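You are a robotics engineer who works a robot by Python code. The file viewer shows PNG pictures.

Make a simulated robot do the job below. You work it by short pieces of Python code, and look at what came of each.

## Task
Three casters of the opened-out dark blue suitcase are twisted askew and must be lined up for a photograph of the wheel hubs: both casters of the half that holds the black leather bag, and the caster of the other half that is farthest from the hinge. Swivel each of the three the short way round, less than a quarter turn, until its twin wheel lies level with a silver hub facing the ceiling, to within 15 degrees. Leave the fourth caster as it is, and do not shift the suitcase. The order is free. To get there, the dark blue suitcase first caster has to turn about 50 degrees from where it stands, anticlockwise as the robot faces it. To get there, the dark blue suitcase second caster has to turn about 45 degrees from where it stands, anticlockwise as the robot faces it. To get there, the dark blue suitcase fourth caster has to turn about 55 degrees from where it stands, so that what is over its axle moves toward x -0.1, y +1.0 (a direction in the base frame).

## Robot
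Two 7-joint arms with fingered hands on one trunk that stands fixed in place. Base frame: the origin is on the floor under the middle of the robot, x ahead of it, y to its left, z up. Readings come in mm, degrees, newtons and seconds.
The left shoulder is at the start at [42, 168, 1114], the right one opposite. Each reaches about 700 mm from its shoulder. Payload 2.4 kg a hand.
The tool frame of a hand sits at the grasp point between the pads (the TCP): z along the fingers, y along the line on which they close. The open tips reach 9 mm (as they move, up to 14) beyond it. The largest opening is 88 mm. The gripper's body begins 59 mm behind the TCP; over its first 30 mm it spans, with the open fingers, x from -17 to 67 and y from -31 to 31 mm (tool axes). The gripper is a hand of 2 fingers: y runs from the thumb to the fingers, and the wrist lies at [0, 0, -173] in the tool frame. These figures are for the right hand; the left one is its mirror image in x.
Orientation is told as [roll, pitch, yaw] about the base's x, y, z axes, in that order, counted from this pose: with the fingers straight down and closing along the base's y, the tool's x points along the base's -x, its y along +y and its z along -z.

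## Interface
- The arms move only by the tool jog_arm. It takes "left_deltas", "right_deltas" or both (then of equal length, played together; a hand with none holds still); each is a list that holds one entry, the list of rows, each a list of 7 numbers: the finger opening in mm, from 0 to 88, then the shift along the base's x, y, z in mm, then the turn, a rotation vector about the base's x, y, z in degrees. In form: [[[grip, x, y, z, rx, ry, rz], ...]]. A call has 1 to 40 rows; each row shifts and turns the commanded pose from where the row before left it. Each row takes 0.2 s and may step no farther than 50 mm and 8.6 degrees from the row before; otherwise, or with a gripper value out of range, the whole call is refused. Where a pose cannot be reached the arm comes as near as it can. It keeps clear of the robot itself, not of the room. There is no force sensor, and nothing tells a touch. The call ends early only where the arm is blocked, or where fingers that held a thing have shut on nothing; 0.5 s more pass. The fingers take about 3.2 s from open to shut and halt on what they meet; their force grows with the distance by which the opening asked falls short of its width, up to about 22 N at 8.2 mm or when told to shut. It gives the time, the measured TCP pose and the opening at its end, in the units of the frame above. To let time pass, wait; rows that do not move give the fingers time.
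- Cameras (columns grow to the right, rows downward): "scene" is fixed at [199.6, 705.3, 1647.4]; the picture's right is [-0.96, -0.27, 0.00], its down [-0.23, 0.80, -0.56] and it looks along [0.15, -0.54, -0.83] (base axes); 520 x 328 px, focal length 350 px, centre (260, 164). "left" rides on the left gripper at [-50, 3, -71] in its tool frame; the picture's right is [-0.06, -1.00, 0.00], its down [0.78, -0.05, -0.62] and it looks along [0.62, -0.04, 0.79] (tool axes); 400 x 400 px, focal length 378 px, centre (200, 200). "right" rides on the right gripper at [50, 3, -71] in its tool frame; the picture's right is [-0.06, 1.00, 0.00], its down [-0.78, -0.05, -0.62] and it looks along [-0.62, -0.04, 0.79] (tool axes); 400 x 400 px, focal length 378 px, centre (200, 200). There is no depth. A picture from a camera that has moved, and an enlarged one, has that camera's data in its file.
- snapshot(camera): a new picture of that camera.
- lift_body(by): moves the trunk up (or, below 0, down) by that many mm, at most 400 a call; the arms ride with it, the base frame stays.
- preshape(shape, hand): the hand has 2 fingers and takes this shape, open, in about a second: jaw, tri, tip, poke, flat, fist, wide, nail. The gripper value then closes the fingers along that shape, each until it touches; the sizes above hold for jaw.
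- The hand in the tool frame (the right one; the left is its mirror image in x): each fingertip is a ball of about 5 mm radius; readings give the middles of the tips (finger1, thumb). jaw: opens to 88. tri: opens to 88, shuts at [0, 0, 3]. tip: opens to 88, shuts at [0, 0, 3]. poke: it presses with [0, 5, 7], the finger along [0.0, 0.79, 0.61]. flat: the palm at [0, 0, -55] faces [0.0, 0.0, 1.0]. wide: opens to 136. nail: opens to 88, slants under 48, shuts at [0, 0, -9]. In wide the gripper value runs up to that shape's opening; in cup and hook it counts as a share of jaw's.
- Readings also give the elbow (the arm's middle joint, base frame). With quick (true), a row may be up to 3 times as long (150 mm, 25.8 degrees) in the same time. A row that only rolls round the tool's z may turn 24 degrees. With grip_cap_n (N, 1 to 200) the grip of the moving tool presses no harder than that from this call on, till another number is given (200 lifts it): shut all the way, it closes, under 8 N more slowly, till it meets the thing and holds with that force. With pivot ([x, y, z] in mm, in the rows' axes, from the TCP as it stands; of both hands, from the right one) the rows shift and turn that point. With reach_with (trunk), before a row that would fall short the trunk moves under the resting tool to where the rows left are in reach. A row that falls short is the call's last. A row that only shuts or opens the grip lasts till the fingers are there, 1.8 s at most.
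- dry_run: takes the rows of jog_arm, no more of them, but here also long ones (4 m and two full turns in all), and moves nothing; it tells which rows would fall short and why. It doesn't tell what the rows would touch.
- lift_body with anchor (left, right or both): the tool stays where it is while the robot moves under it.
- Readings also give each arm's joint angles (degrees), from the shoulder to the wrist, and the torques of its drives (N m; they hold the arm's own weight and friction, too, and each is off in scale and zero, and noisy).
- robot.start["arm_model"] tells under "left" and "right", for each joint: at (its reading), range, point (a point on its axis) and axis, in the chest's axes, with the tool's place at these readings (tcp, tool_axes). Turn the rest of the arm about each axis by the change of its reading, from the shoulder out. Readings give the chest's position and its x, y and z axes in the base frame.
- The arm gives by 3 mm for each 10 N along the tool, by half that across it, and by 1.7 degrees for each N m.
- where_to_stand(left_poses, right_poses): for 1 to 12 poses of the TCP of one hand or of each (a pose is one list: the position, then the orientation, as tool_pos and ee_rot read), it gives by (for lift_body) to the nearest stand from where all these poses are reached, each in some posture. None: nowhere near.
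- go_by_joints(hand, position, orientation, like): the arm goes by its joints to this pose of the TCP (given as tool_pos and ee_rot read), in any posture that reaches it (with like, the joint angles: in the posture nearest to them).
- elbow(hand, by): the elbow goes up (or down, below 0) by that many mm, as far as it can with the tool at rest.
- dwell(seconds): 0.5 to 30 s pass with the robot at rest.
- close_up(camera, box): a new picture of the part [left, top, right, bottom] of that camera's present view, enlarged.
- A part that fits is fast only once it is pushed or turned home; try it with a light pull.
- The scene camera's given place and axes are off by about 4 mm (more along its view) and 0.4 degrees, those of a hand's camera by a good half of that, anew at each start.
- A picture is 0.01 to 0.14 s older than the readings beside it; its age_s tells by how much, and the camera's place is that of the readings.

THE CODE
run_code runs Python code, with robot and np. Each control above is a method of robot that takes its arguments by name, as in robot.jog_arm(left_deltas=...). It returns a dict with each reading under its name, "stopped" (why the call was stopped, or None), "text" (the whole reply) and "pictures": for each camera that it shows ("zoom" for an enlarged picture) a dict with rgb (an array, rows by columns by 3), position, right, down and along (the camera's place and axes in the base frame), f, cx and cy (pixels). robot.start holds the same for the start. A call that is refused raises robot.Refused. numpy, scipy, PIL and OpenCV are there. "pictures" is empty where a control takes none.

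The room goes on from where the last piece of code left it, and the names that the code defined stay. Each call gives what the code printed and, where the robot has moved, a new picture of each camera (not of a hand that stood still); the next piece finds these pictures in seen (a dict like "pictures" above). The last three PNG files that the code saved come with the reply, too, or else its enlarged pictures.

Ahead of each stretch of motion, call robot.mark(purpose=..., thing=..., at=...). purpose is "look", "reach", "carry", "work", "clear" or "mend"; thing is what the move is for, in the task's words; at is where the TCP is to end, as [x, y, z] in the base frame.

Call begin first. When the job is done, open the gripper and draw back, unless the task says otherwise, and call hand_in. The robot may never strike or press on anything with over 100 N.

Request:
begin()

```text
The code runs in /workdir/runs/start0.
time_s: 0.0
left_tool_pos: [264.9, 358.7, 1039.3]
left_ee_rot: [0.1, 0.1, 0.1]
left_gripper_width: 88.1
left_shape: jaw
left_fingertips: [[-1.0, 48.9, 2.9], [-0.3, -50.5, 3.4]]
left_joint angles: [-26.3, 84.1, 58.4, 120.2, 99.5, -115.6, 118.1]
left_joint torques: [2.64, 6.29, 2.99, -0.02, -0.06, 0.02, 0.02]
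left_elbow: [48.1, 437.9, 1102.4]
right_tool_pos: [352.8, 59.7, 1061.6]
right_ee_rot: [0.0, -0.1, 0.0]
right_gripper_width: 88.1
right_shape: jaw
right_fingertips: [[0.0, 48.4, 4.1], [-0.1, -49.0, 3.5]]
right_joint angles: [95.5, 4.9, -64.7, 92.4, 91.4, -115.3, -2.1]
right_joint torques: [8.94, 0.87, 2.96, 0.34, 0.05, 0.21, -0.03]
right_elbow: [313.4, -163.1, 1127.9]
trunk travel left (down, up): [-344.0, 506.0]
chest position: [25.8, 2.6, 1116.2]
chest axes: [[0.9957, 0.0002, -0.0924], [-0.0004, 1.0, -0.0018], [0.0924, 0.0018, 0.9957]]
at 0 s; pictures: scene, right, left
```

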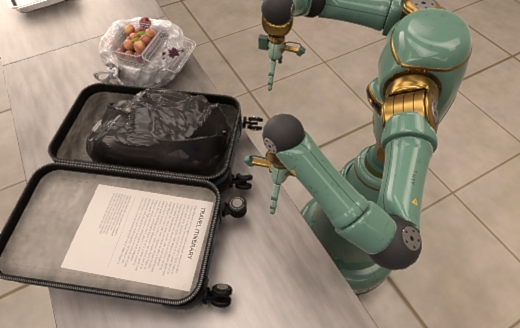

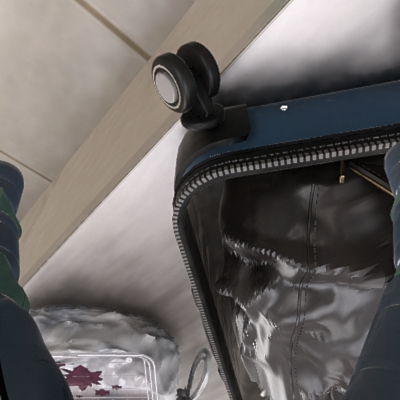

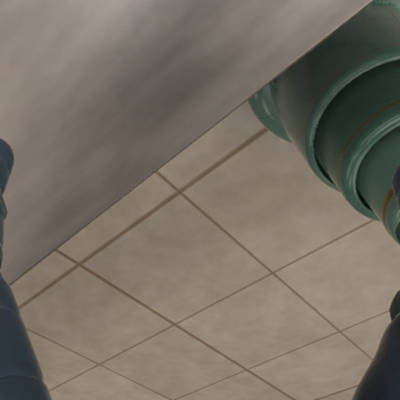

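```python
import json
from PIL import Image
print(robot.start.keys())
for k,v in robot.start['pictures'].items():
    print(k,{a:(b if a!='rgb' else b.shape) for a,b in v.items()})
print(json.dumps(robot.start['arm_model']))
S0=robot.start['pictures']
Image.fromarray(S0['scene']['rgb']).resize((1560,984),Image.LANCZOS).save('s.png')
r=robot.close_up(camera='scene',box=[200,100,290,230]); z1=r['pictures']['zoom']
print(r['text'],{a:(b if a!='rgb' else b.shape) for a,b in z1.items()})
Image.fromarray(z1['rgb']).save('z1.png')
r=robot.close_up(camera='right',box=[130,25,270,165]); z2=r['pictures']['zoom']
Image.fromarray(z2['rgb']).save('z2.png')
```

```text
dict_keys(['stopped', 'text', 'time_s', 'left_tool_pos', 'left_ee_rot', 'left_gripper_width', 'left_shape', 'left_fingertips', 'left_joint angles', 'left_joint torques', 'left_elbow', 'right_tool_pos', 'right_ee_rot', 'right_gripper_width', 'right_shape', 'right_fingertips', 'right_joint angles', 'right_joint torques', 'right_elbow', 'trunk travel left (down, up)', 'chest position', 'chest axes', 'pictures', 'arm_model'])
scene {'position': array([ 199.6,  705.3, 1647.4]), 'right': array([-0.9619, -0.2733,  0.    ]), 'down': array([-0.227 ,  0.7988, -0.5571]), 'along': array([ 0.1522, -0.5359, -0.8305]), 'f': 350.0, 'cx': 260.0, 'cy': 164.0, 'age_s': 0.104, 'rgb': (328, 520, 3)}
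right {'position': array([ 303.1,   64.6, 1131.1]), 'right': array([ 0.06  ,  0.9982, -0.0016]), 'down': array([ 0.7843, -0.0462,  0.6187]), 'along': array([ 0.6175, -0.0383, -0.7856]), 'f': 378.5, 'cx': 200.0, 'cy': 200.0, 'age_s': 0.018, 'rgb': (400, 400, 3)}
left {'position': array([ 316.3,  363.7, 1110.6]), 'right': array([ 6.170e-02, -9.981e-01,  5.000e-04]), 'down': array([-0.7836, -0.0482,  0.6194]), 'along': array([-0.6181, -0.0386, -0.7851]), 'f': 378.5, 'cx': 200.0, 'cy': 200.0, 'age_s': 0.018, 'rgb': (400, 400, 3)}
{"left": {"at": [-26.28, 84.07, 58.38, 120.23, 99.47, -115.58, 118.08], "range": [[-66.0, 170.0], [-23.0, 147.0], [-147.0, 147.0], [2.0, 144.0], [-164.0, 164.0], [-115.0, 115.0], [-172.0, 172.0]], "point": [[16.6, 101.7, 0.4], [16.6, 165.8, 0.5], [12.9, 246.5, -6.9], [27.4, 437.2, -9.6], [98.0, 428.0, 35.9], [225.6, 355.8, 121.4], [230.8, 356.0, 66.6]], "axis": [[0.0002, -1.0, -0.0018], [0.898, 0.0009, -0.44], [0.0456, -0.9948, 0.0909], [0.5353, -0.0525, -0.8431], [-0.7517, 0.4256, -0.5038], [-0.468, -0.8825, -0.0471], [-0.0945, -0.003, 0.9955]], "slides": [false, false, false, false, false, false, false], "tcp": [242.0, 356.3, -50.9], "tool_axes": [[-0.9955, -0.0004, -0.0945], [-0.0007, 1.0, 0.0029], [0.0945, 0.003, -0.9955]]}, "right": {"at": [95.53, 4.87, -64.73, 92.44, 91.45, -115.26, -2.11], "range": [[-66.0, 170.0], [-23.0, 147.0], [-147.0, 147.0], [2.0, 144.0], [-164.0, 164.0], [-115.0, 115.0], [-172.0, 172.0]], "point": [[16.6, -105.7, 0.0], [16.6, -169.8, -0.1], [97.0, -176.7, 7.9], [285.6, -168.1, 38.5], [312.2, -97.2, 76.0], [310.8, 56.1, 148.9], [316.0, 56.2, 94.2]], "axis": [[0.0002, -1.0, -0.0018], [0.0994, 0.0018, -0.995], [0.9915, -0.0849, 0.0989], [-0.1259, -0.4269, 0.8955], [-0.0085, 0.9031, 0.4294], [0.9949, -0.0357, 0.0947], [0.0948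, 0.0017, -0.9955]], "slides": [false, false, false, false, false, false, false], "tcp": [327.2, 56.4, -23.4], "tool_axes": [[-0.9955, -0.0012, -0.0948], [-0.0013, 1.0, 0.0016], [0.0948, 0.0017, -0.9955]]}}
2.52 times; it has an f, cx and cy of its own {'position': array([ 199.6,  705.3, 1647.4]), 'right': array([-0.9619, -0.2733,  0.    ]), 'down': array([-0.227 ,  0.7988, -0.5571]), 'along': array([ 0.1522, -0.5359, -0.8305]), 'f': 883.0, 'cx': 297.8, 'cy': 161.5, 'age_s': 0.104, 'rgb': (328, 520, 3)}
at 0 s; pictures: s.png, z1.png, z2.png
```

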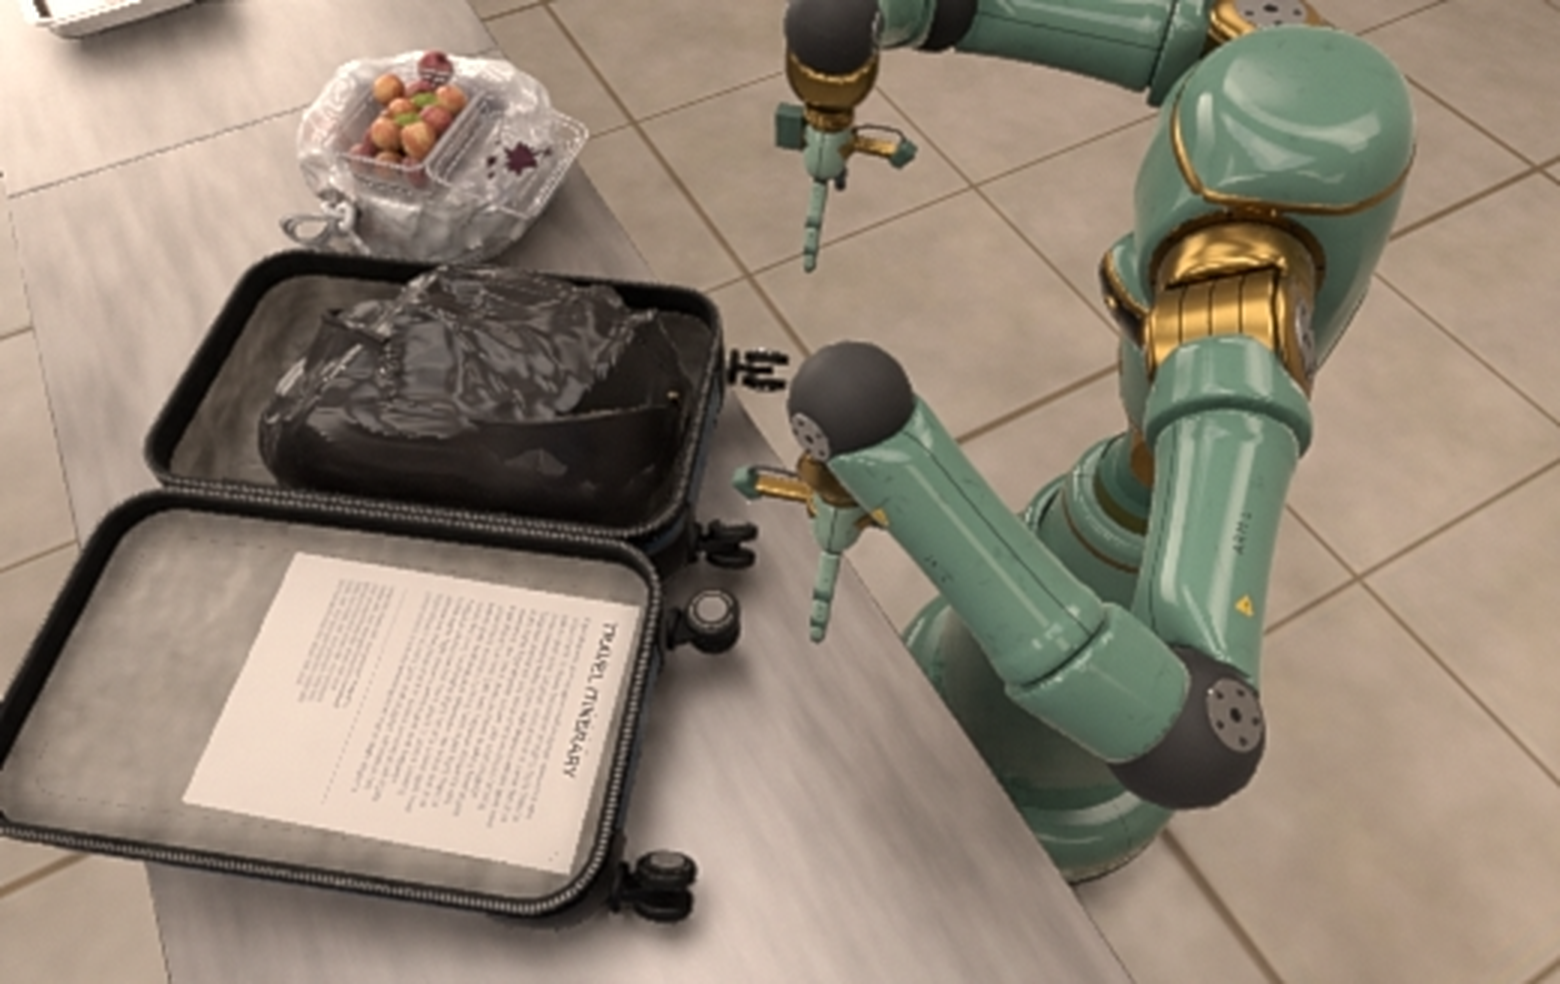

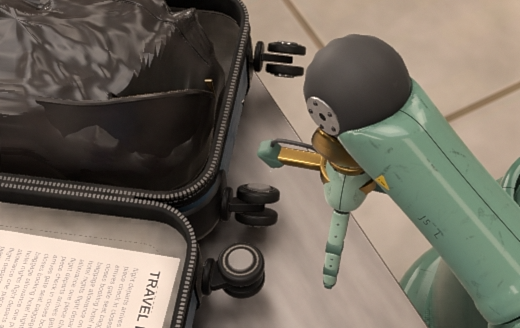

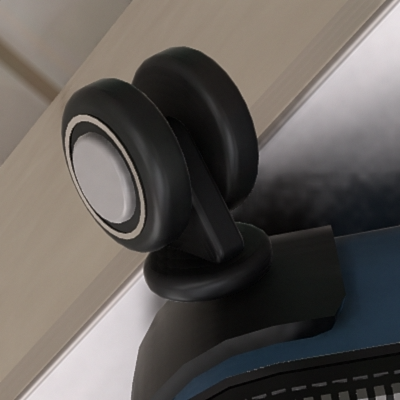

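```python
def zoom(cam,c,half,name=None,sc=2):
    if cam=='scene':
        box=[c[0]-half*520/328,c[1]-half,c[0]+half*520/328,c[1]+half]
    else: box=[c[0]-half,c[1]-half,c[0]+half,c[1]+half]
    z=robot.close_up(camera=cam,box=[int(round(b)) for b in box])['pictures']['zoom']
    if name:
        im=Image.fromarray(z['rgb']); im.resize((im.width*sc,im.height*sc),Image.LANCZOS).save(name)
    return z
ZS={}
for i,c in {1:(251,123),2:(240,181),3:(234,207),4:(218,295)}.items():
    ZS[i]=zoom('scene',c,27)
    print(ZS[i]['f'],ZS[i]['cx'],ZS[i]['cy'])
def gam(a,g=0.6): return (255*(a/255.)**g).astype(np.uint8)
def up(a,s=2): 
    im=Image.fromarray(a); return im.resize((int(im.width*s),int(im.height*s)),Image.LANCZOS)
up(gam(np.vstack([ZS[1]['rgb'],ZS[2]['rgb']]))).save('a.png')
up(gam(np.vstack([ZS[3]['rgb'],ZS[4]['rgb']]))).save('b.png')
ZR1=zoom('right',(195,88),55)
up(gam(ZR1['rgb']),2.5).save('c.png')
```

```text
2116.1 314.4 411.9
2116.1 380.9 61.2
2116.1 417.2 -96.0
2116.1 514.0 -628.1
at 0 s; pictures: a.png, b.png, c.png
```

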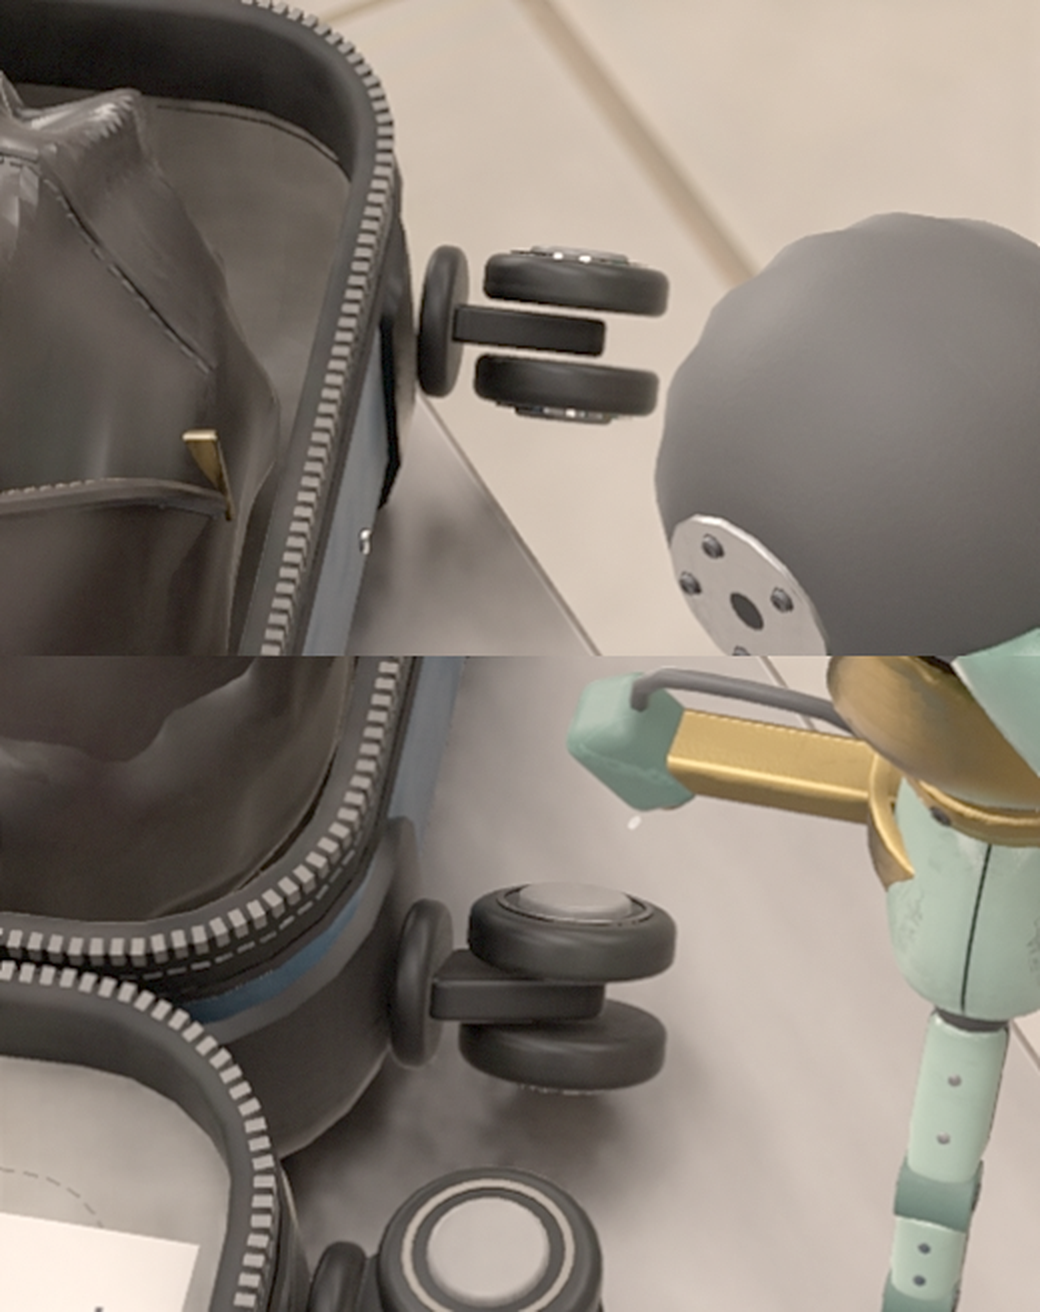

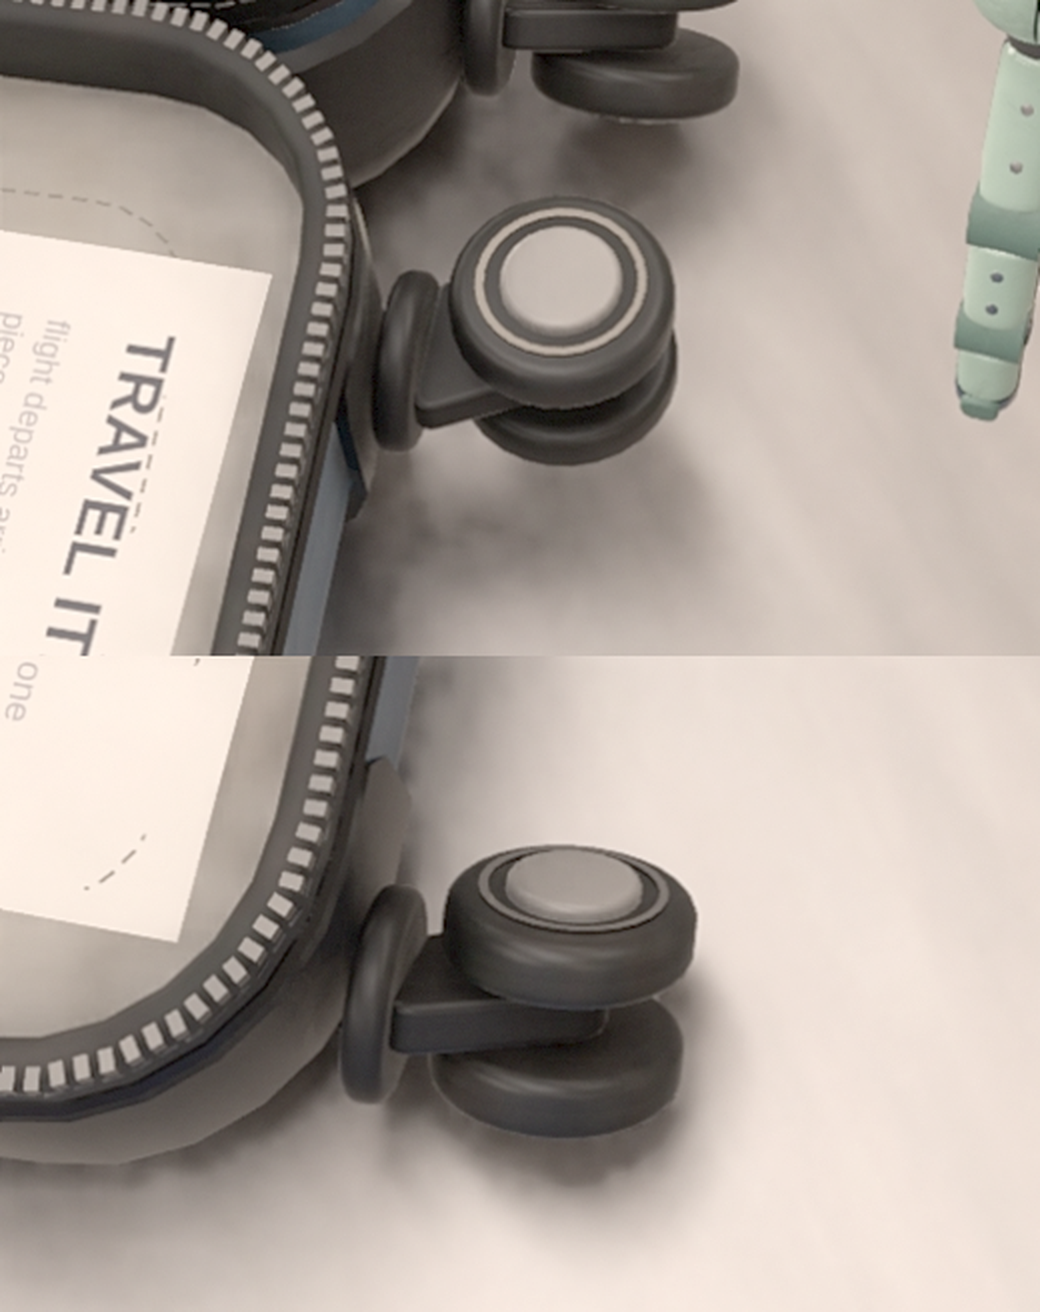

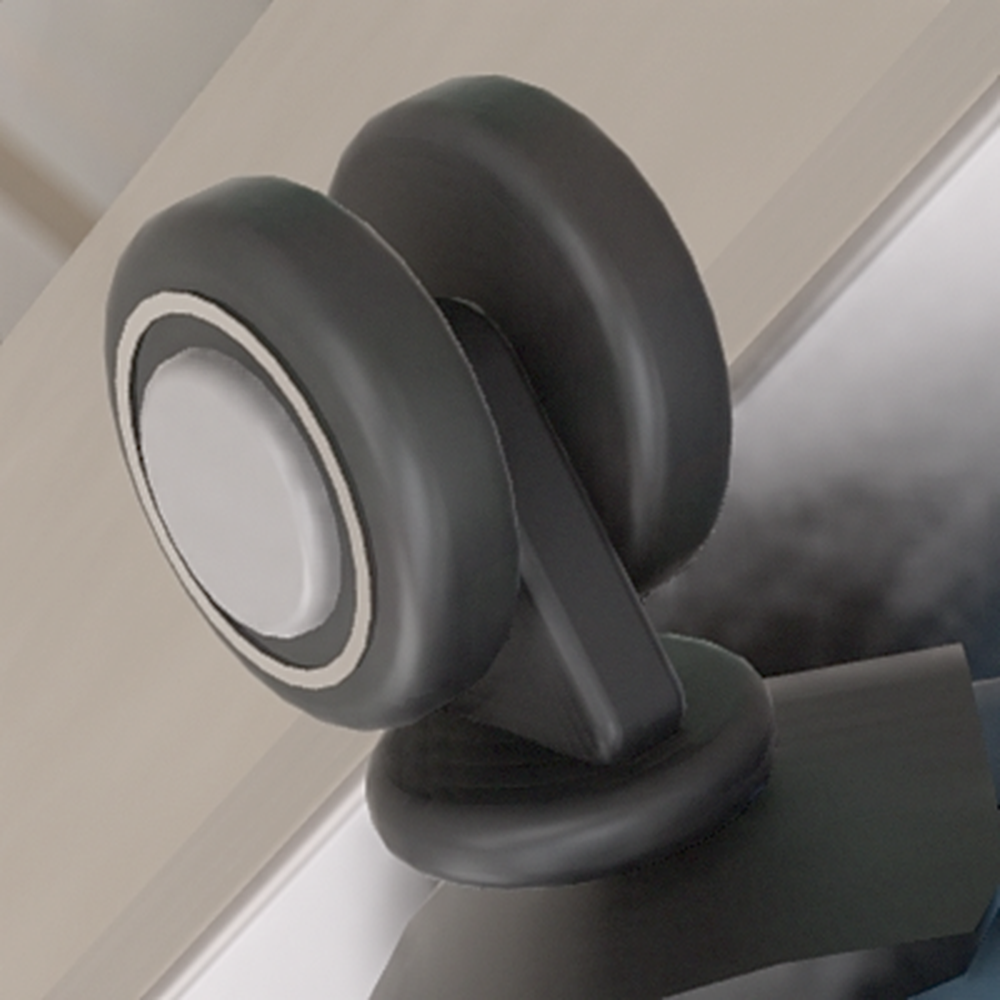

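```python
np.set_printoptions(precision=2,suppress=True,linewidth=150)
def ray(c,u,v):
    d=c['along']+c['right']*(u-c['cx'])/c['f']+c['down']*(v-c['cy'])/c['f']
    return np.array(c['position'],float),d/np.linalg.norm(d)
def proj(c,P):
    d=np.asarray(P)-c['position']; z=d@c['along']
    return np.stack([c['cx']+c['f']*(d@c['right'])/z,c['cy']+c['f']*(d@c['down'])/z],-1)
def tri(*rs):
    A=np.zeros((3,3));b=np.zeros(3)
    for o,d in rs:
        M=np.eye(3)-np.outer(d,d);A+=M;b+=M@o
    P=np.linalg.solve(A,b)
    return P,[np.linalg.norm(np.cross(P-o,d)) for o,d in rs]
def atz(r,z):
    o,d=r;return o+d*(z-o[2])/d[2]
h=tri(ray(ZS[1],579/2,250/2),ray(ZR1,225/2.5,492/2.5));print('hub',h)
b=tri(ray(ZS[1],443/2,321/2),ray(ZR1,570/2.5,760/2.5));print('base',b)
zb=b[0][2]
for i,(u,v) in {1:(443,321),2:(422,983-656),3:(410,360),4:(384,994-656)}.items():
    print(i,atz(ray(ZS[i],u/2,v/2),zb))
print('dist',np.linalg.norm(h[0]-ZS[1]['position']), (h[0]-ZS[1]['position'])@ZS[1]['along']/2116.1/2*np.array([184,172,151]))
```

```text
hub (array([406.6 ,  32.03, 856.34]), [np.float64(3.38555954805691), np.float64(3.3855595480568663)])
base (array([433.83,  59.09, 851.85]), [np.float64(3.776423748243303), np.float64(3.7764237482433702)])
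1 [430.05  61.21 851.85]
2 [402.29 264.27 851.85]
3 [392.55 349.17 851.85]
4 [362.53 557.39 851.85]
dist 1059.2000204135536 [45.62 42.64 37.44]
at 0 s; pictures: none, as the robot has not moved
```

```python
ZH_L=zoom('scene',(275,185),36)
ZH_R=zoom('scene',(275,62),36)
from scipy.spatial.transform import Rotation as Rot
R0=np.diag([-1.,1,-1])
def Rm(rpy): return Rot.from_euler('xyz',rpy,degrees=True).as_matrix()@R0
def rpy(R): return Rot.from_matrix(R@R0.T).as_euler('xyz',degrees=True)
from PIL import ImageDraw
ims=[]
for hnd,Z in (('left',ZH_L),('right',ZH_R)):
    im=up(gam(Z['rgb'],0.8));d=ImageDraw.Draw(im)
    R=Rm(robot.start[hnd+'_ee_rot']);p=np.array(robot.start[hnd+'_tool_pos'])
    for t in list(robot.start[hnd+'_fingertips'])+[[0,0,-173],[0,0,0]]:
        u,v=proj(Z,p+R@np.array(t))*2;d.ellipse([u-3,v-3,u+3,v+3],outline='red');print(hnd,u,v)
    ims.append(np.array(im))
Image.fromarray(np.vstack(ims)).save('a.png')
up(gam(S0['right']['rgb']),3).save('b.png')
ZRb=zoom('right',(310,140),60); up(gam(ZRb['rgb']),2).save('c.png')
```

```text
left 466.6382539632011 548.7980493634375
left 581.2730369576309 174.162077519239
left 564.8209148000392 -147.2296489638555
left 528.6244891025677 350.8634934476696
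right 444.0319033387153 556.4100669510401
right 536.0559588912869 315.76099676421074
right 514.9144789388112 -177.49990297230693
right 491.7459554346383 422.3122796050095
at 0 s; pictures: a.png, b.png, c.png
```

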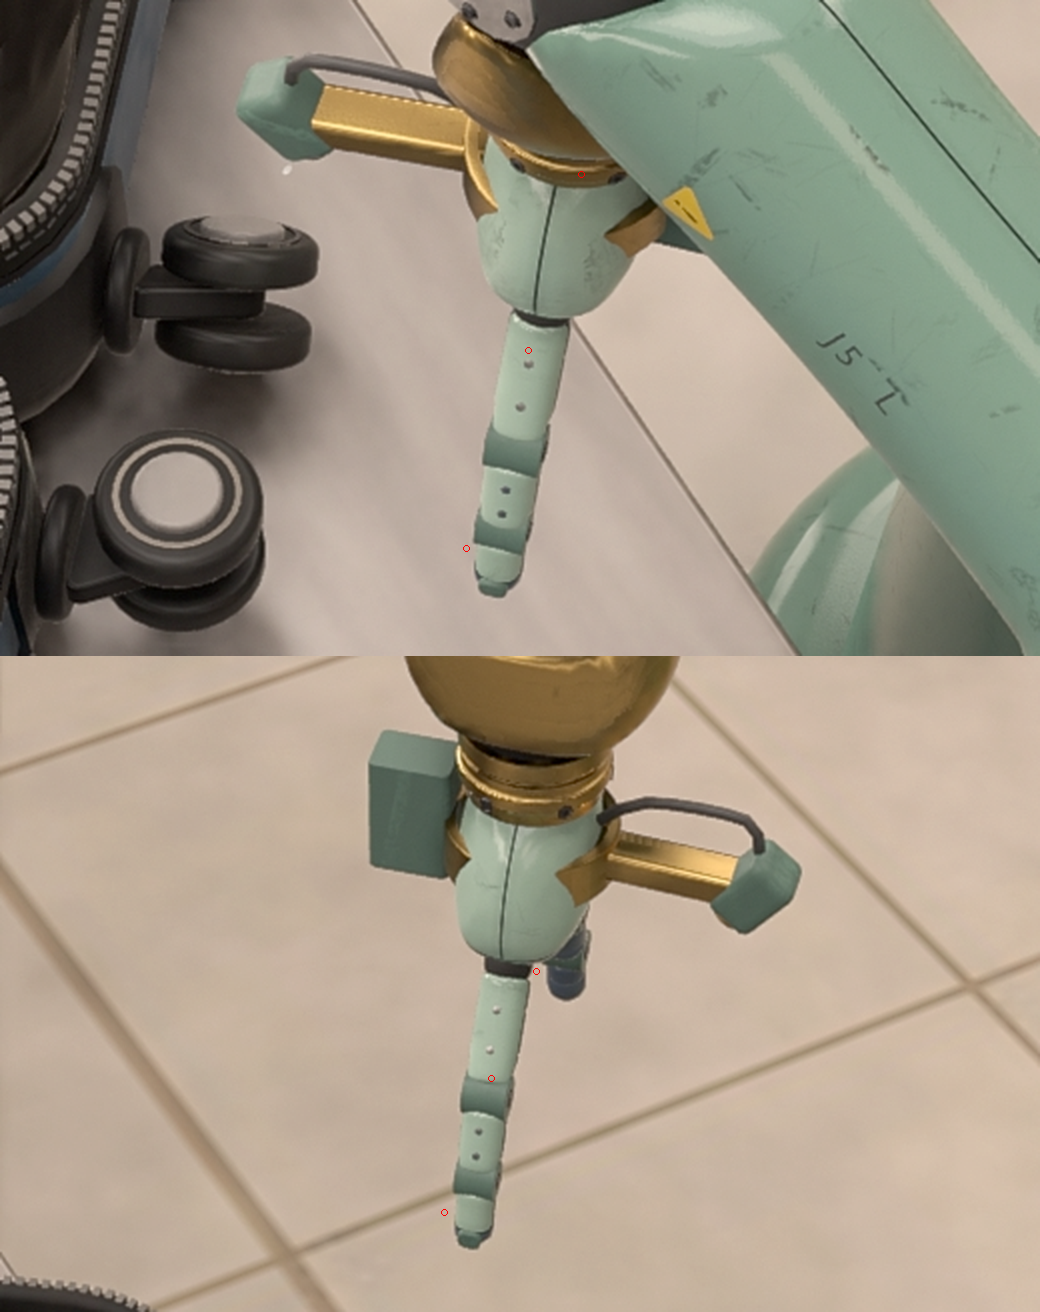

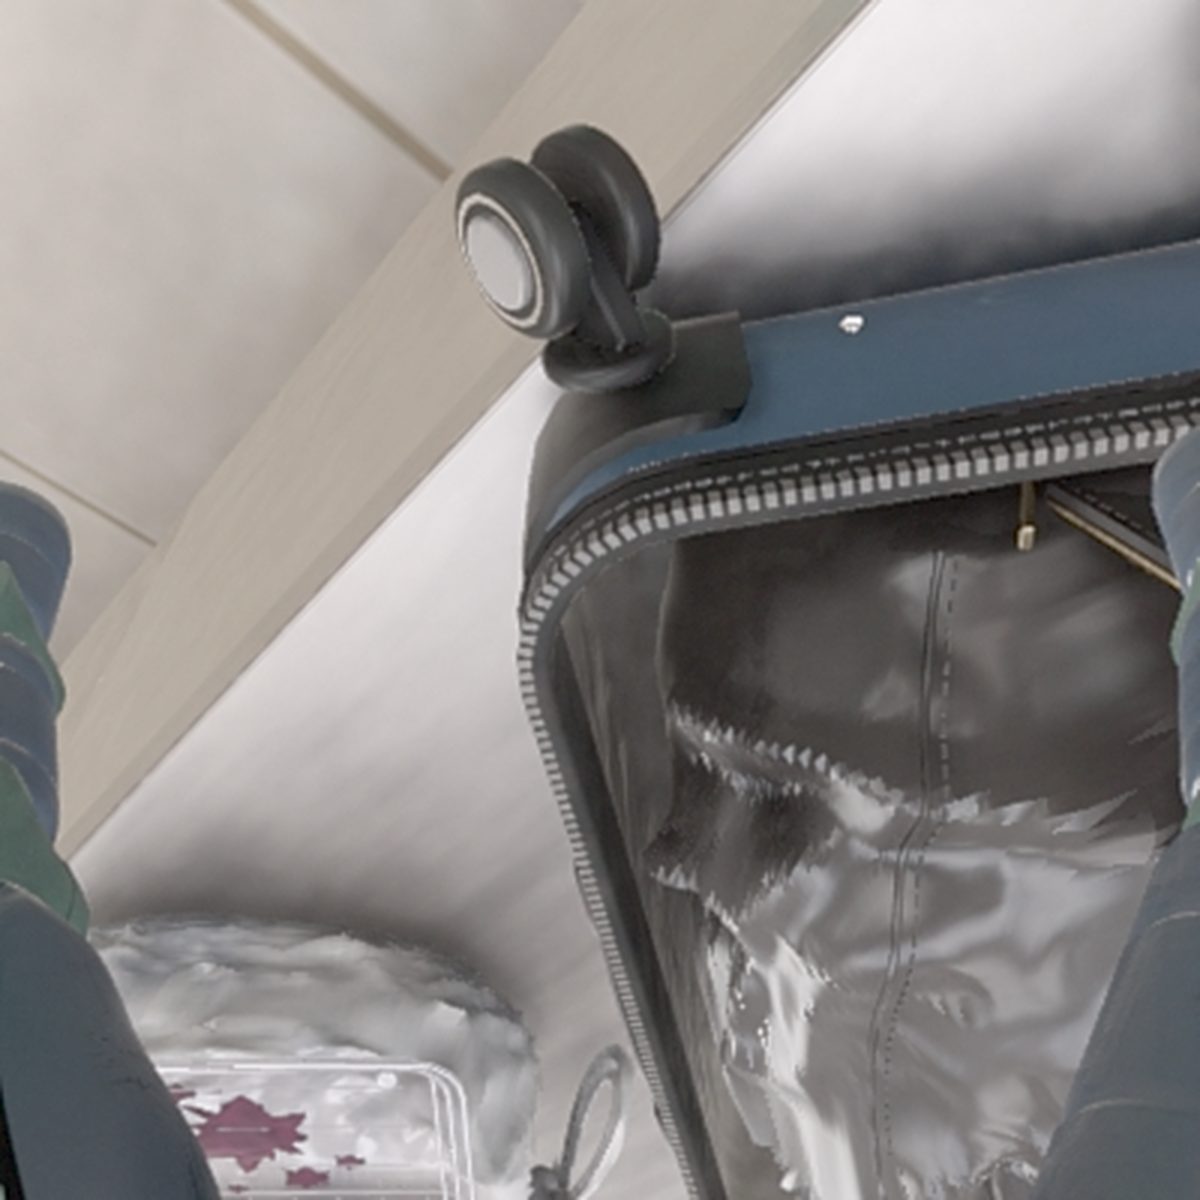

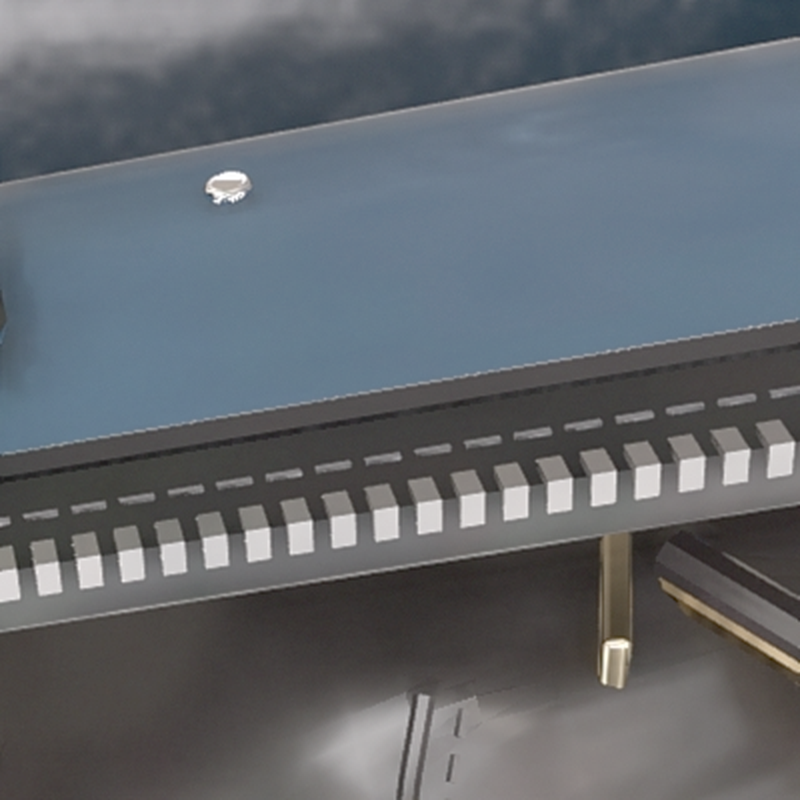

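```python
from scipy.optimize import least_squares
def corr(c,p):
    Q=Rot.from_rotvec(np.radians(p[3:6])).as_matrix()
    o=dict(c);o['position']=np.array(c['position'])+p[:3]
    for k in('right','down','along'):o[k]=Q@c[k]
    return o
def frame(yaw,tilt):
    # a: swivel axis, out of the case; l: left; n: axle (upper hub), tilt>0 toward -y ; t: in-plane
    y=np.radians(yaw);a=-np.array([np.cos(y),np.sin(y),0]);l=np.array([-np.sin(y),np.cos(y),0]);z=np.array([0,0,1.])
    t=np.radians(tilt);n=np.cos(t)*z-np.sin(t)*l;tt=np.cos(t)*l+np.sin(t)*z
    return a,tt,n
def sd_disc(P,c,n,R,h,rr):
    d=P-c;ax=d@n;rad=np.sqrt(np.maximum((d*d).sum(-1)-ax**2,0))
    q1=rad-(R-rr);q2=np.abs(ax)-(h-rr)
    return np.hypot(np.maximum(q1,0),np.maximum(q2,0))+np.minimum(np.maximum(q1,q2),0)-rr
def sil(cam,pts,c,n,R,h,rr):
    out=[]
    for u,v in pts:
        o,d=ray(cam,u,v);s=(c-o)@d+np.linspace(-30,30,601)
        out.append(sd_disc(o+s[:,None]*d,c,n,R,h,rr).min())
    return np.array(out)
def ringres(cam,pts,c,n,R):
    e1=np.cross(n,[1,0,0.]);e1/=np.linalg.norm(e1);e2=np.cross(n,e1)
    out=[]
    for u,v in pts:
        o,d=ray(cam,u,v);P=o+d*((c-o)@n)/(d@n);r=P-c;L=np.linalg.norm(r);rh=r/L
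        tg=np.cross(n,rh);m=np.cross(tg,d);m/=np.linalg.norm(m)
        out.append((L-R)*abs(m@rh))
    return np.array(out)
A=lambda p,s,off=0:(np.array(p,float)-[0,off])/s
OBS=[]  # (caster, camtype, cam, kind, pts)
OBS+=[(1,'right',ZR1,'ring',A([(180,299),(140,318),(123,370),(133,450),(165,535),(215,618),(265,666),(310,680),(350,660),(365,595),(345,495),(300,405),(240,332)],2.5)),
(1,'right',ZR1,'up',A([(265,176),(200,190),(140,225),(110,285),(107,360),(330,198),(390,252),(450,335),(495,435),(519,540),(510,630),(470,690),(370,730),(310,712)],2.5)),
(1,'right',ZR1,'lo',A([(340,162),(370,120),(430,88),(490,75),(550,100),(620,165),(680,245),(718,340),(732,430),(720,520),(680,572)],2.5)),
(1,'right',ZR1,'base',A([(366,795),(385,845),(440,880),(520,887),(600,875),(690,838),(755,785),(775,725),(755,670),(705,640)],2.5)),
(1,'scene',ZS[1],'up',A([(484,280),(490,258),(520,252),(650,267),(668,290),(660,315),(620,313),(540,305),(495,299)],2)),
(1,'scene',ZS[1],'lo',A([(474,378),(485,355),(540,357),(620,366),(655,374),(659,395),(648,416),(490,401)],2)),
(1,'scene',ZS[1],'base',A([(447,246),(428,265),(419,330),(422,380),(438,396),(456,380),(468,280)],2)),
(2,'scene',ZS[2],'up',A([(468,925),(478,898),(510,886),(640,897),(668,915),(677,945),(665,972),(620,982),(540,977),(485,960)],2,656)),
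(2,'scene',ZS[2],'lo',A([(460,1040),(470,1066),(510,1083),(620,1090),(657,1078),(667,1048),(655,1020),(620,1004)],2,656)),
(2,'scene',ZS[2],'base',A([(432,899),(408,915),(393,970),(392,1030),(412,1066),(435,1045),(452,930)],2,656)),
(2,'scene',ZS[2],'ring',A([(497,899),(520,914),(570,925),(625,926),(652,916)],2,656)),
(3,'scene',ZS[3],'ring',A([(563,212),(505,232),(479,282),(500,330),(557,351),(615,333),(642,280),(620,232)],2)),
(3,'scene',ZS[3],'up',A([(565,196),(490,220),(452,285),(470,360),(555,406),(640,378),(675,300),(645,228)],2)),
(3,'scene',ZS[3],'lo',A([(485,430),(520,455),(570,464),(630,445),(665,410),(678,365)],2)),
(3,'scene',ZS[3],'base',A([(415,270),(390,295),(376,360),(378,425),(398,450),(418,435)],2)),
(4,'scene',ZS[4],'ring',A([(483,882),(500,908),(560,926),(630,922),(663,898),(645,870),(505,858)],2,656)),
(4,'scene',ZS[4],'up',A([(444,920),(455,882),(490,856),(560,845),(640,860),(685,890),(697,930),(688,975),(650,1000),(580,1007),(500,993),(455,962)],2,656)),
(4,'scene',ZS[4],'lo',A([(433,1065),(450,1100),(500,1127),(570,1137),(640,1127),(677,1098),(683,1055),(670,1018)],2,656)),
(4,'scene',ZS[4],'base',A([(403,885),(375,905),(352,970),(341,1050),(348,1090),(368,1103),(392,1085),(426,915)],2,656)),
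]
PT=[(ZS[1],(364/2,541/2),ZRb,(228/2,187/2)),(ZS[1],(200/2,437/2),ZRb,(615/2,660/2))]
def tipw(r,h,i): return np.array(r[h+'_tool_pos'])+Rm(r[h+'_ee_rot'])@np.array(r[h+'_fingertips'][i])
FT=[(ZH_L,(494/2,578/2),tipw(robot.start,'left',0)),(ZH_R,(470/2,574/2),tipw(robot.start,'right',0)),(ZH_R,(566/2,329/2),tipw(robot.start,'right',1))]
names=['R','h','rr','off','ringR','ringH','Rb','hb','L','trail','yaw','x1','y1','z1','s2','s3','s4','t1','t2','t3','t4','dz34']
x0=np.array([23,6.5,5,12.5,16,19,19,5,32,12,7.7,435,58,852,205,290,500,50,45,0,55,0]+[0]*18,float)
def geo(x,i):
    g=dict(zip(names,x));a,t,n=frame(g['yaw'],g['t%d'%i]);l=frame(g['yaw'],0)[1]
    B=np.array([g['x1'],g['y1'],g['z1']+(g['dz34'] if i>2 else 0)])+l*(0 if i==1 else g['s%d'%i])
    C=B+a*g['L']-t*g['trail']
    return g,B,C,a,t,n
def camc(x,ct,cam):
    k=len(names)
    if ct=='scene': return corr(cam,x[k:k+6])
    p=x[k+6:k+12] if ct=='right' else x[k+12:k+18]
    M=np.stack([cam['right'],cam['down'],cam['along']],1)
    return corr(cam,np.r_[M@p[:3],M@p[3:]])
def res(x,verbose=False):
    out=[];k=len(names)
    for i,ct,cam,kind,pts in OBS:
        g,B,C,a,t,n=geo(x,i);c=camc(x,ct,cam)
        if kind=='ring': r=ringres(c,pts,C+n*g['ringH'],n,g['ringR'])
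        elif kind=='up': r=sil(c,pts,C+n*g['off'],n,g['R'],g['h'],g['rr'])
        elif kind=='lo': r=sil(c,pts,C-n*g['off'],n,g['R'],g['h'],g['rr'])
        else: r=sil(c,pts,B,a,g['Rb'],g['hb'],g['hb']*0.9)
        if verbose: print(i,ct,kind,round(float(np.sqrt((r**2).mean())),2))
        out.append(r/0.4)
    for c1,p1,c2,p2 in PT:
        o1,d1=ray(camc(x,'scene',c1),*p1);o2,d2=ray(camc(x,'right',c2),*p2);m=np.cross(d1,d2)
        out.append([(o1-o2)@m/np.linalg.norm(m)/0.7])
    for c1,p1,P in FT:
        out.append((proj(camc(x,'scene',c1),P)-p1)/2.5)
    out+= [x[k:k+3]/4,x[k+3:k+6]/0.35,x[k+6:k+9]/2,x[k+9:k+12]/0.2,x[k+12:k+15]/2,x[k+15:k+18]/0.2,[x[names.index('dz34')]/3]]
    return np.concatenate(out)
sol=least_squares(res,x0,diff_step=None,x_scale=1.0);X=sol.x
res(X,True);print({k:round(float(v),1) for k,v in zip(names,X)},X[len(names):])
for i in (1,2,3,4): print(i,geo(X,i)[1:3])
for c1,p1,c2,p2 in PT: print(tri(ray(camc(X,'scene',c1),*p1),ray(camc(X,'right',c2),*p2)))
```

```text
1 right ring 0.14
1 right up 0.27
1 right lo 0.37
1 right base 0.29
1 scene up 0.38
1 scene lo 0.46
1 scene base 0.44
2 scene up 0.45
2 scene lo 0.33
2 scene base 0.55
2 scene ring 0.58
3 scene ring 0.49
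3 scene up 0.4
3 scene lo 0.38
3 scene base 0.73
4 scene ring 0.18
4 scene up 0.47
4 scene lo 0.54
4 scene base 0.47
{'R': 22.9, 'h': 5.8, 'rr': 3.6, 'off': 12.2, 'ringR': 16.6, 'ringH': 18.9, 'Rb': 18.4, 'hb': 3.7, 'L': 30.6, 'trail': 11.5, 'yaw': 8.2, 'x1': 440.7, 'y1': 57.3, 'z1': 850.4, 's2': 205.1, 's3': 295.4, 's4': 502.9, 't1': 50.4, 't2': 44.8, 't3': 3.7, 't4': 53.0, 'dz34': 11.3} [ 1.94 -7.74 -0.01  0.23 -0.4   0.24 -0.41  1.73 -1.37 -0.12 -0.06 -0.    0.    0.    0.    0.    0.    0.  ]
1 (array([440.74,  57.29, 850.4 ]), array([411.54,  45.68, 841.55]))
2 (array([411.54, 260.25, 850.4 ]), array([382.45, 247.83, 842.3 ]))
3 (array([398.67, 349.64, 861.73]), array([370.06, 333.94, 860.98]))
4 (array([369.11, 555.06, 861.73]), array([339.86, 543.87, 852.55]))
(array([439.55, 123.78, 845.49]), [np.float64(0.12550942117135436), np.float64(0.12550942117161717)])
(array([463.56, 154.75, 913.77]), [np.float64(0.25206872982578554), np.float64(0.25206872982571205)])
at 0 s; pictures: none, as the robot has not moved
```

```python
sc=camc(X,'scene',S0['scene']);rc=camc(X,'right',S0['right']);lc=S0['left']
def plane(c,p,q):
    o,d1=ray(c,*p);_,d2=ray(c,*q);m=np.cross(d1,d2);return o,m/np.linalg.norm(m)
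def hit(r,pl): o,d=r;return o+d*((pl[0]-o)@pl[1])/(d@pl[1])
pl=plane(sc,(735/3,392/3),(1135/3,983/3))
print('table edge',[hit(ray(rc,u/3,v/3),pl) for u,v in((870,3),(80,855))],[hit(ray(lc,u,v),pl) for u,v in((372,1),(12,283))])
pl=plane(camc(X,'scene',ZS[1]),(372/2,220/2),(272/2,640/2))
print('zip',[hit(ray(camc(X,'right',ZRb),u/2,v/2),pl) for u,v in((48,578),(780,458))])
def pose(i,tilt,pitch,flip=False,x=None,up_=0):
    g,B,C,a,t,n=geo(X if x is None else x,i);a,t,n=frame(g['yaw'],tilt)
    C=B+a*g['L']-t*g['trail']
    p=np.radians(pitch);z=-(np.cos(p)*n+np.sin(p)*a);y=-t if flip else t
    return C+n*up_,np.stack([np.cross(y,z),y,z],1)
AM=robot.start['arm_model']
def fk(h,q,r=robot.start):
    m=AM[h];T=np.eye(3);o=np.zeros(3);pts=[]
    for j in range(7):
        P=np.array(m['point'][j]);ax=np.array(m['axis'][j]);Q=Rot.from_rotvec(ax/np.linalg.norm(ax)*np.radians(q[j]-m['at'][j])).as_matrix()
        pts.append(T@P+o);o=o+T@(P-Q@P);T=T@Q
    Cx=np.array(r['chest axes']).T;cp=np.array(r['chest position'])
    return Cx@(T@np.array(m['tcp'])+o)+cp,Cx@T@np.array(m['tool_axes']).T,[Cx@p+cp for p in pts]
for h in('left','right'):
    print(fk(h,robot.start[h+'_joint angles']))
def ik(h,P,R,q0,w=0.01):
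    rg=np.array(AM[h]['range']);mid=rg.mean(1);hw=(rg[:,1]-rg[:,0])/2
    def f(q):
        p,r,_=fk(h,q);return np.r_[p-P,np.degrees(Rot.from_matrix(r@R.T).as_rotvec())*3,w*(q-q0),1.0*((q-mid)/hw)**4]
    s=least_squares(f,np.clip(q0,rg[:,0]+.1,rg[:,1]-.1),bounds=(rg[:,0],rg[:,1]))
    return s.x,np.linalg.norm(s.fun[:6])
for h,i in(('right',1),('right',2),('left',4)):
  for pitch in(0,20,40,60):
    q=np.array(robot.start[h+'_joint angles'])
    for tl in(50,0):
        P,R=pose(i,tl,pitch);q,e=ik(h,P,R,q);pts=fk(h,q)[2]
        print(h,i,pitch,tl,q.round(),round(e,1),'elbow',pts[3].round(),'wrist',pts[5].round())
```

```text
table edge [array([368.37, 128.99, 808.93]), array([ 686.15, -188.61,  812.22])] [array([257.02, 208.31, 740.94]), array([-150.98,  618.01,  740.73])]
zip [array([442.71,  92.87, 924.56]), array([433.26, 161.97, 924.39])]
(array([ 261.9 ,  358.88, 1042.62]), array([[-1., -0.,  0.],
       [-0.,  1.,  0.],
       [-0.,  0., -1.]]), [array([  42.32,  104.3 , 1114.88]), array([  42.31,  168.4 , 1114.87]), array([  37.93,  249.09, 1107.73]), array([  52.09,  439.79, 1103.45]), array([ 126.59,  430.7 , 1142.24]), array([ 261.59,  358.69, 1215.69]), array([ 261.68,  358.79, 1160.65])])
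(array([ 349.75,   58.74, 1062.53]), array([[-1.,  0.,  0.],
       [ 0.,  1., -0.],
       [-0., -0., -1.]]), [array([  42.37, -103.1 , 1114.86]), array([  42.39, -167.2 , 1114.87]), array([ 123.18, -174.11, 1115.38]), array([ 313.8 , -165.52, 1128.32]), array([ 343.83,  -94.6 , 1163.09]), array([ 349.35,   58.78, 1235.61]), array([ 349.47,   58.77, 1180.66])])
right 1 0 50 [ 51.  22. -55.  82.  90. -67. -60.] 0.0 elbow [ 239. -248.  946.] wrist [430. -86. 953.]
right 1 0 0 [ 79.   9. -87.  80.  74. -88. -28.] 0.0 elbow [ 304. -184. 1042.] wrist [ 412.   42. 1023.]
right 1 20 50 [ 47.  31. -62. 100.  69. -45. -39.] 0.0 elbow [ 217. -284.  942.] wrist [371. -86. 946.]
right 1 20 0 [ 75.  15. -87.  98.  51. -85. -15.] 0.0 elbow [ 294. -211. 1022.] wrist [ 354.   33. 1013.]
right 1 40 50 [ 36.  30. -59. 109.  27. -39. -12.] 0.0 elbow [ 180. -281.  910.] wrist [316. -71. 927.]
right 1 40 0 [ 58.  17. -79. 108.  17. -89. -16.] 0.0 elbow [ 257. -220.  957.] wrist [302.  26. 983.]
right 1 60 50 [ 30.  26. -64. 111. -19. -43.  20.] 0.0 elbow [ 158. -265.  889.] wrist [273. -41. 897.]
right 1 60 0 [ 41.  17. -74. 111. -16. -81. -20.] 0.0 elbow [ 204. -221.  903.] wrist [264.  20. 937.]
right 2 0 50 [ 62. -10. -73.  56.  87. -51. -50.] 0.0 elbow [265. -92. 978.] wrist [401. 117. 953.]
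right 2 0 0 [ 79. -23. -90.  51.  74. -77. -24.] 37.0 elbow [ 272.  -36. 1050.] wrist [ 364.  196. 1024.]
right 2 20 50 [ 58.  -4. -79.  75.  47. -39. -12.] 0.0 elbow [ 258. -120.  956.] wrist [342. 117. 946.]
right 2 20 0 [ 75. -23. -90.  60.  50. -78. -13.] 20.0 elbow [ 266.  -36. 1032.] wrist [ 319.  208. 1012.]
right 2 40 50 [ 51.  -6. -83.  82.   4. -45.  21.] 0.0 elbow [ 237. -114.  933.] wrist [287. 132. 927.]
right 2 40 0 [ 65. -23. -90.  67.  20. -82.  -6.] 10.8 elbow [249. -36. 996.] wrist [272. 213. 983.]
right 2 60 50 [ 55. -12. -98.  76. -21. -61.  51.] 0.0 elbow [237. -85. 944.] wrist [243. 162. 897.]
right 2 60 0 [ 52. -23. -90.  68. -12. -82.  -4.] 6.7 elbow [217. -36. 953.] wrist [235. 214. 937.]
left 4 0 50 [ 22.  60. -19.  83.  13. -97.  99.] 0.0 elbow [109. 399. 988.] wrist [359. 412. 964.]
left 4 0 0 [ 35.  66. -13.  57.  62. -94.  74.] 0.0 elbow [ 124.  413. 1028.] wrist [ 340.  539. 1035.]
left 4 20 50 [ -4.  68.  -3.  97.  13. -77. 107.] 0.0 elbow [  53.  418. 1008.] wrist [299. 412. 957.]
left 4 20 0 [  1.  63.  21.  76.  65. -79.  76.] 0.0 elbow [  60.  415. 1002.] wrist [ 282.  531. 1024.]
left 4 40 50 [-25.  60.  18. 101.   2. -52. 106.] 0.0 elbow [ -1. 406. 990.] wrist [244. 427. 938.]
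left 4 40 0 [-12.  52.  38.  85.  65. -63.  70.] 0.0 elbow [ 18. 393. 963.] wrist [230. 524. 994.]
left 4 60 50 [-21.  39.  33.  96.  17. -23.  66.] 0.0 elbow [-25. 349. 923.] wrist [201. 456. 909.]
left 4 60 0 [-12.  39.  46.  87.  73. -49.  52.] 0.0 elbow [  3. 355. 921.] wrist [192. 518. 948.]
at 0 s; pictures: none, as the robot has not moved
```

```python
last=robot.start
def cur(h): return np.array(last[h+'_tool_pos'],float),Rm(last[h+'_ee_rot'])
def ease(n):
    v=np.minimum(np.minimum(np.arange(n)+0.7,np.arange(n)[::-1]+0.7)/2.0,1);return np.cumsum(v)/v.sum()
def torows(P,R,seq):
    rows=[]
    for g,p,r in seq:
        rows.append([float(g),*map(float,p-P),*map(float,np.degrees(Rot.from_matrix(r@R.T).as_rotvec()))]);P,R=p,r
    return rows
def path(P0,Ra,g0,P1,Rb,g1,ctrl=(),step=40,ang=7.5):
    from math import comb
    cp=[P0,*ctrl,P1];m=len(cp)-1;rv=Rot.from_matrix(Rb@Ra.T).as_rotvec()
    for n in range(2,41):
        seq=[(g0+(g1-g0)*s,sum(comb(m,k)*s**k*(1-s)**(m-k)*np.array(cp[k]) for k in range(m+1)),Rot.from_rotvec(rv*s).as_matrix()@Ra) for s in ease(n)]
        r=np.array(torows(P0,Ra,seq))
        if np.linalg.norm(r[:,1:4],axis=1).max()<=step and np.linalg.norm(r[:,4:],axis=1).max()<=ang: break
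    return seq
def show(r):
    for k in r:
        if k not in('pictures','text','arm_model'): print(k,r[k])
def plan(h,i,pitch,P,R):
    t0=geo(X,i)[0]['t%d'%i];G,RG=pose(i,t0,pitch,up_=11.5)
    seq=[(62,G-RG[:,2]*55,RG),(62,G,RG)]+[(62,*pose(i,t,pitch,up_=11.5)) for t in np.linspace(t0,0,5)[1:]]
    seq.append((62,seq[-1][1]-seq[-1][2][:,2]*70,seq[-1][2]));return seq
P,R=cur('right');s=plan('right',1,25,P,R)
print(robot.dry_run(right_deltas=[torows(P,R,s)])['text'])
q=np.array(last['right_joint angles'])
for g,p,r in s: q,e=ik('right',p,r,q);print(p,rpy(r),q.round(),round(e,1))
P,R=cur('left');s=plan('left',2,42,P,R)+plan('left',4,42,P,R)
print(robot.dry_run(left_deltas=[torows(P,R,s)])['text'])
q=np.array(last['left_joint angles'])
for g,p,r in s: q,e=ik('left',p,r,q);print(p,rpy(r),q.round(),round(e,1),fk('left',q)[2][3].round())
print('fruit',atz(ray(sc,196,43),850),atz(ray(sc,170,82),820))
```

```text
every row is in reach
right fingertips at the last pose, as now bent (base frame): [[376.0, 85.0, 921.0], [390.0, -12.0, 922.0]]
[395.27  -4.4  880.68] [ 53.11 -15.64 -11.57] [ 45.  43. -58. 114.  66. -44. -31.] 0.0
[412.8   36.91 848.88] [ 53.11 -15.64 -11.57] [ 46.  33. -61. 104.  61. -42. -32.] 0.0
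[412.8   36.97 852.45] [ 40.53 -19.51  -7.75] [ 51.  31. -64. 107.  51. -55. -25.] 0.0
[412.68  37.8  855.92] [ 27.42 -22.49  -3.03] [ 57.  27. -70. 107.  46. -68. -20.] 0.0
[412.45  39.35 859.12] [ 13.85 -24.36   2.38] [ 66.  22. -78. 106.  44. -78. -16.] 0.0
[412.14  41.56 861.9 ] [  0.   -25.     8.19] [ 76.  16. -89. 102.  47. -85. -11.] 0.0
[382.85  37.35 925.34] [  0.   -25.     8.19] [ 91.  18. -93. 113.  60. -87.  -1.] 0.0
left hand would fall short: row 1, 2, 3, 4, 5, 6, 7, 8 (row 1: joint 4 at its end (1 is at the shoulder); short by 110.0 mm and 27.0 degrees; another posture of the arm reaches the last pose; with reach_with the robot looks for a place from which the rows are in reach)
left fingertips at the last pose, as now bent (base frame): [[288.0, 582.0, 925.0], [302.0, 484.0, 925.0]]
[351.29 206.03 879.43] [ 53.23 -28.32 -24.22] [-66. 138.  41. 135.  42. -94. 172.] 49.5 [ 251.  335. 1165.]
[383.61 239.8  850.45] [ 53.23 -28.32 -24.22] [-66. 139.  34. 126.  38. -84. 172.] 45.3 [ 252.  335. 1162.]
[383.56 240.12 853.61] [ 41.83 -33.86 -18.32] [-66. 129.  37. 128.  35. -78. 172.] 40.6 [ 224.  367. 1154.]
[383.43 241.04 856.65] [ 29.04 -38.21 -10.77] [-66. 121.  40. 130.  33. -70. 172.] 36.1 [ 193.  392. 1144.]
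[383.22 242.53 859.44] [ 14.93 -41.02  -1.74] [-66. 112.  42. 130.  32. -61. 172.] 32.0 [ 163.  411. 1134.]
[382.93 244.52 861.9 ] [  0.   -42.     8.19] [-66. 105.  43. 130.  33. -51. 172.] 28.0 [ 134.  424. 1125.]
[336.57 237.85 913.92] [  0.   -42.     8.19] [-66.  97.  50. 144.  34. -65. 172.] 14.5 [  97.  435. 1115.]
[309.39 497.21 884.04] [ 60.78 -23.73 -27.54] [-46.  63.  30. 120.  -4. -62. 117.] 0.0 [ -30.  415. 1027.]
[341.16 534.77 859.46] [ 60.78 -23.73 -27.54] [-27.  59.  18. 104.  -3. -53. 108.] 0.0 [ -4. 405. 990.]
[341.18 534.68 863.22] [ 48.24 -30.95 -21.76] [-26.  56.  27. 103.  16. -50.  97.] 0.0 [ -9. 400. 983.]
[341.07 535.45 866.89] [ 33.88 -36.78 -13.71] [-24.  54.  33. 100.  36. -51.  86.] 0.0 [ -8. 397. 976.]
[340.84 537.03 870.29] [ 17.59 -40.64  -3.48] [-19.  53.  38.  95.  53. -56.  77.] 0.0 [  0. 394. 970.]
[340.51 539.33 873.23] [  0.   -42.     8.19] [-14.  53.  40.  87.  67. -61.  70.] 0.0 [ 12. 395. 968.]
[294.15 532.66 925.25] [  0.   -42.     8.19] [-22.  49.  57.  99.  69. -74.  72.] 0.0 [-18. 388. 967.]
fruit [ 719.22 -249.46  850.  ] [746.17 -69.1  820.  ]
at 0 s; pictures: scene
```

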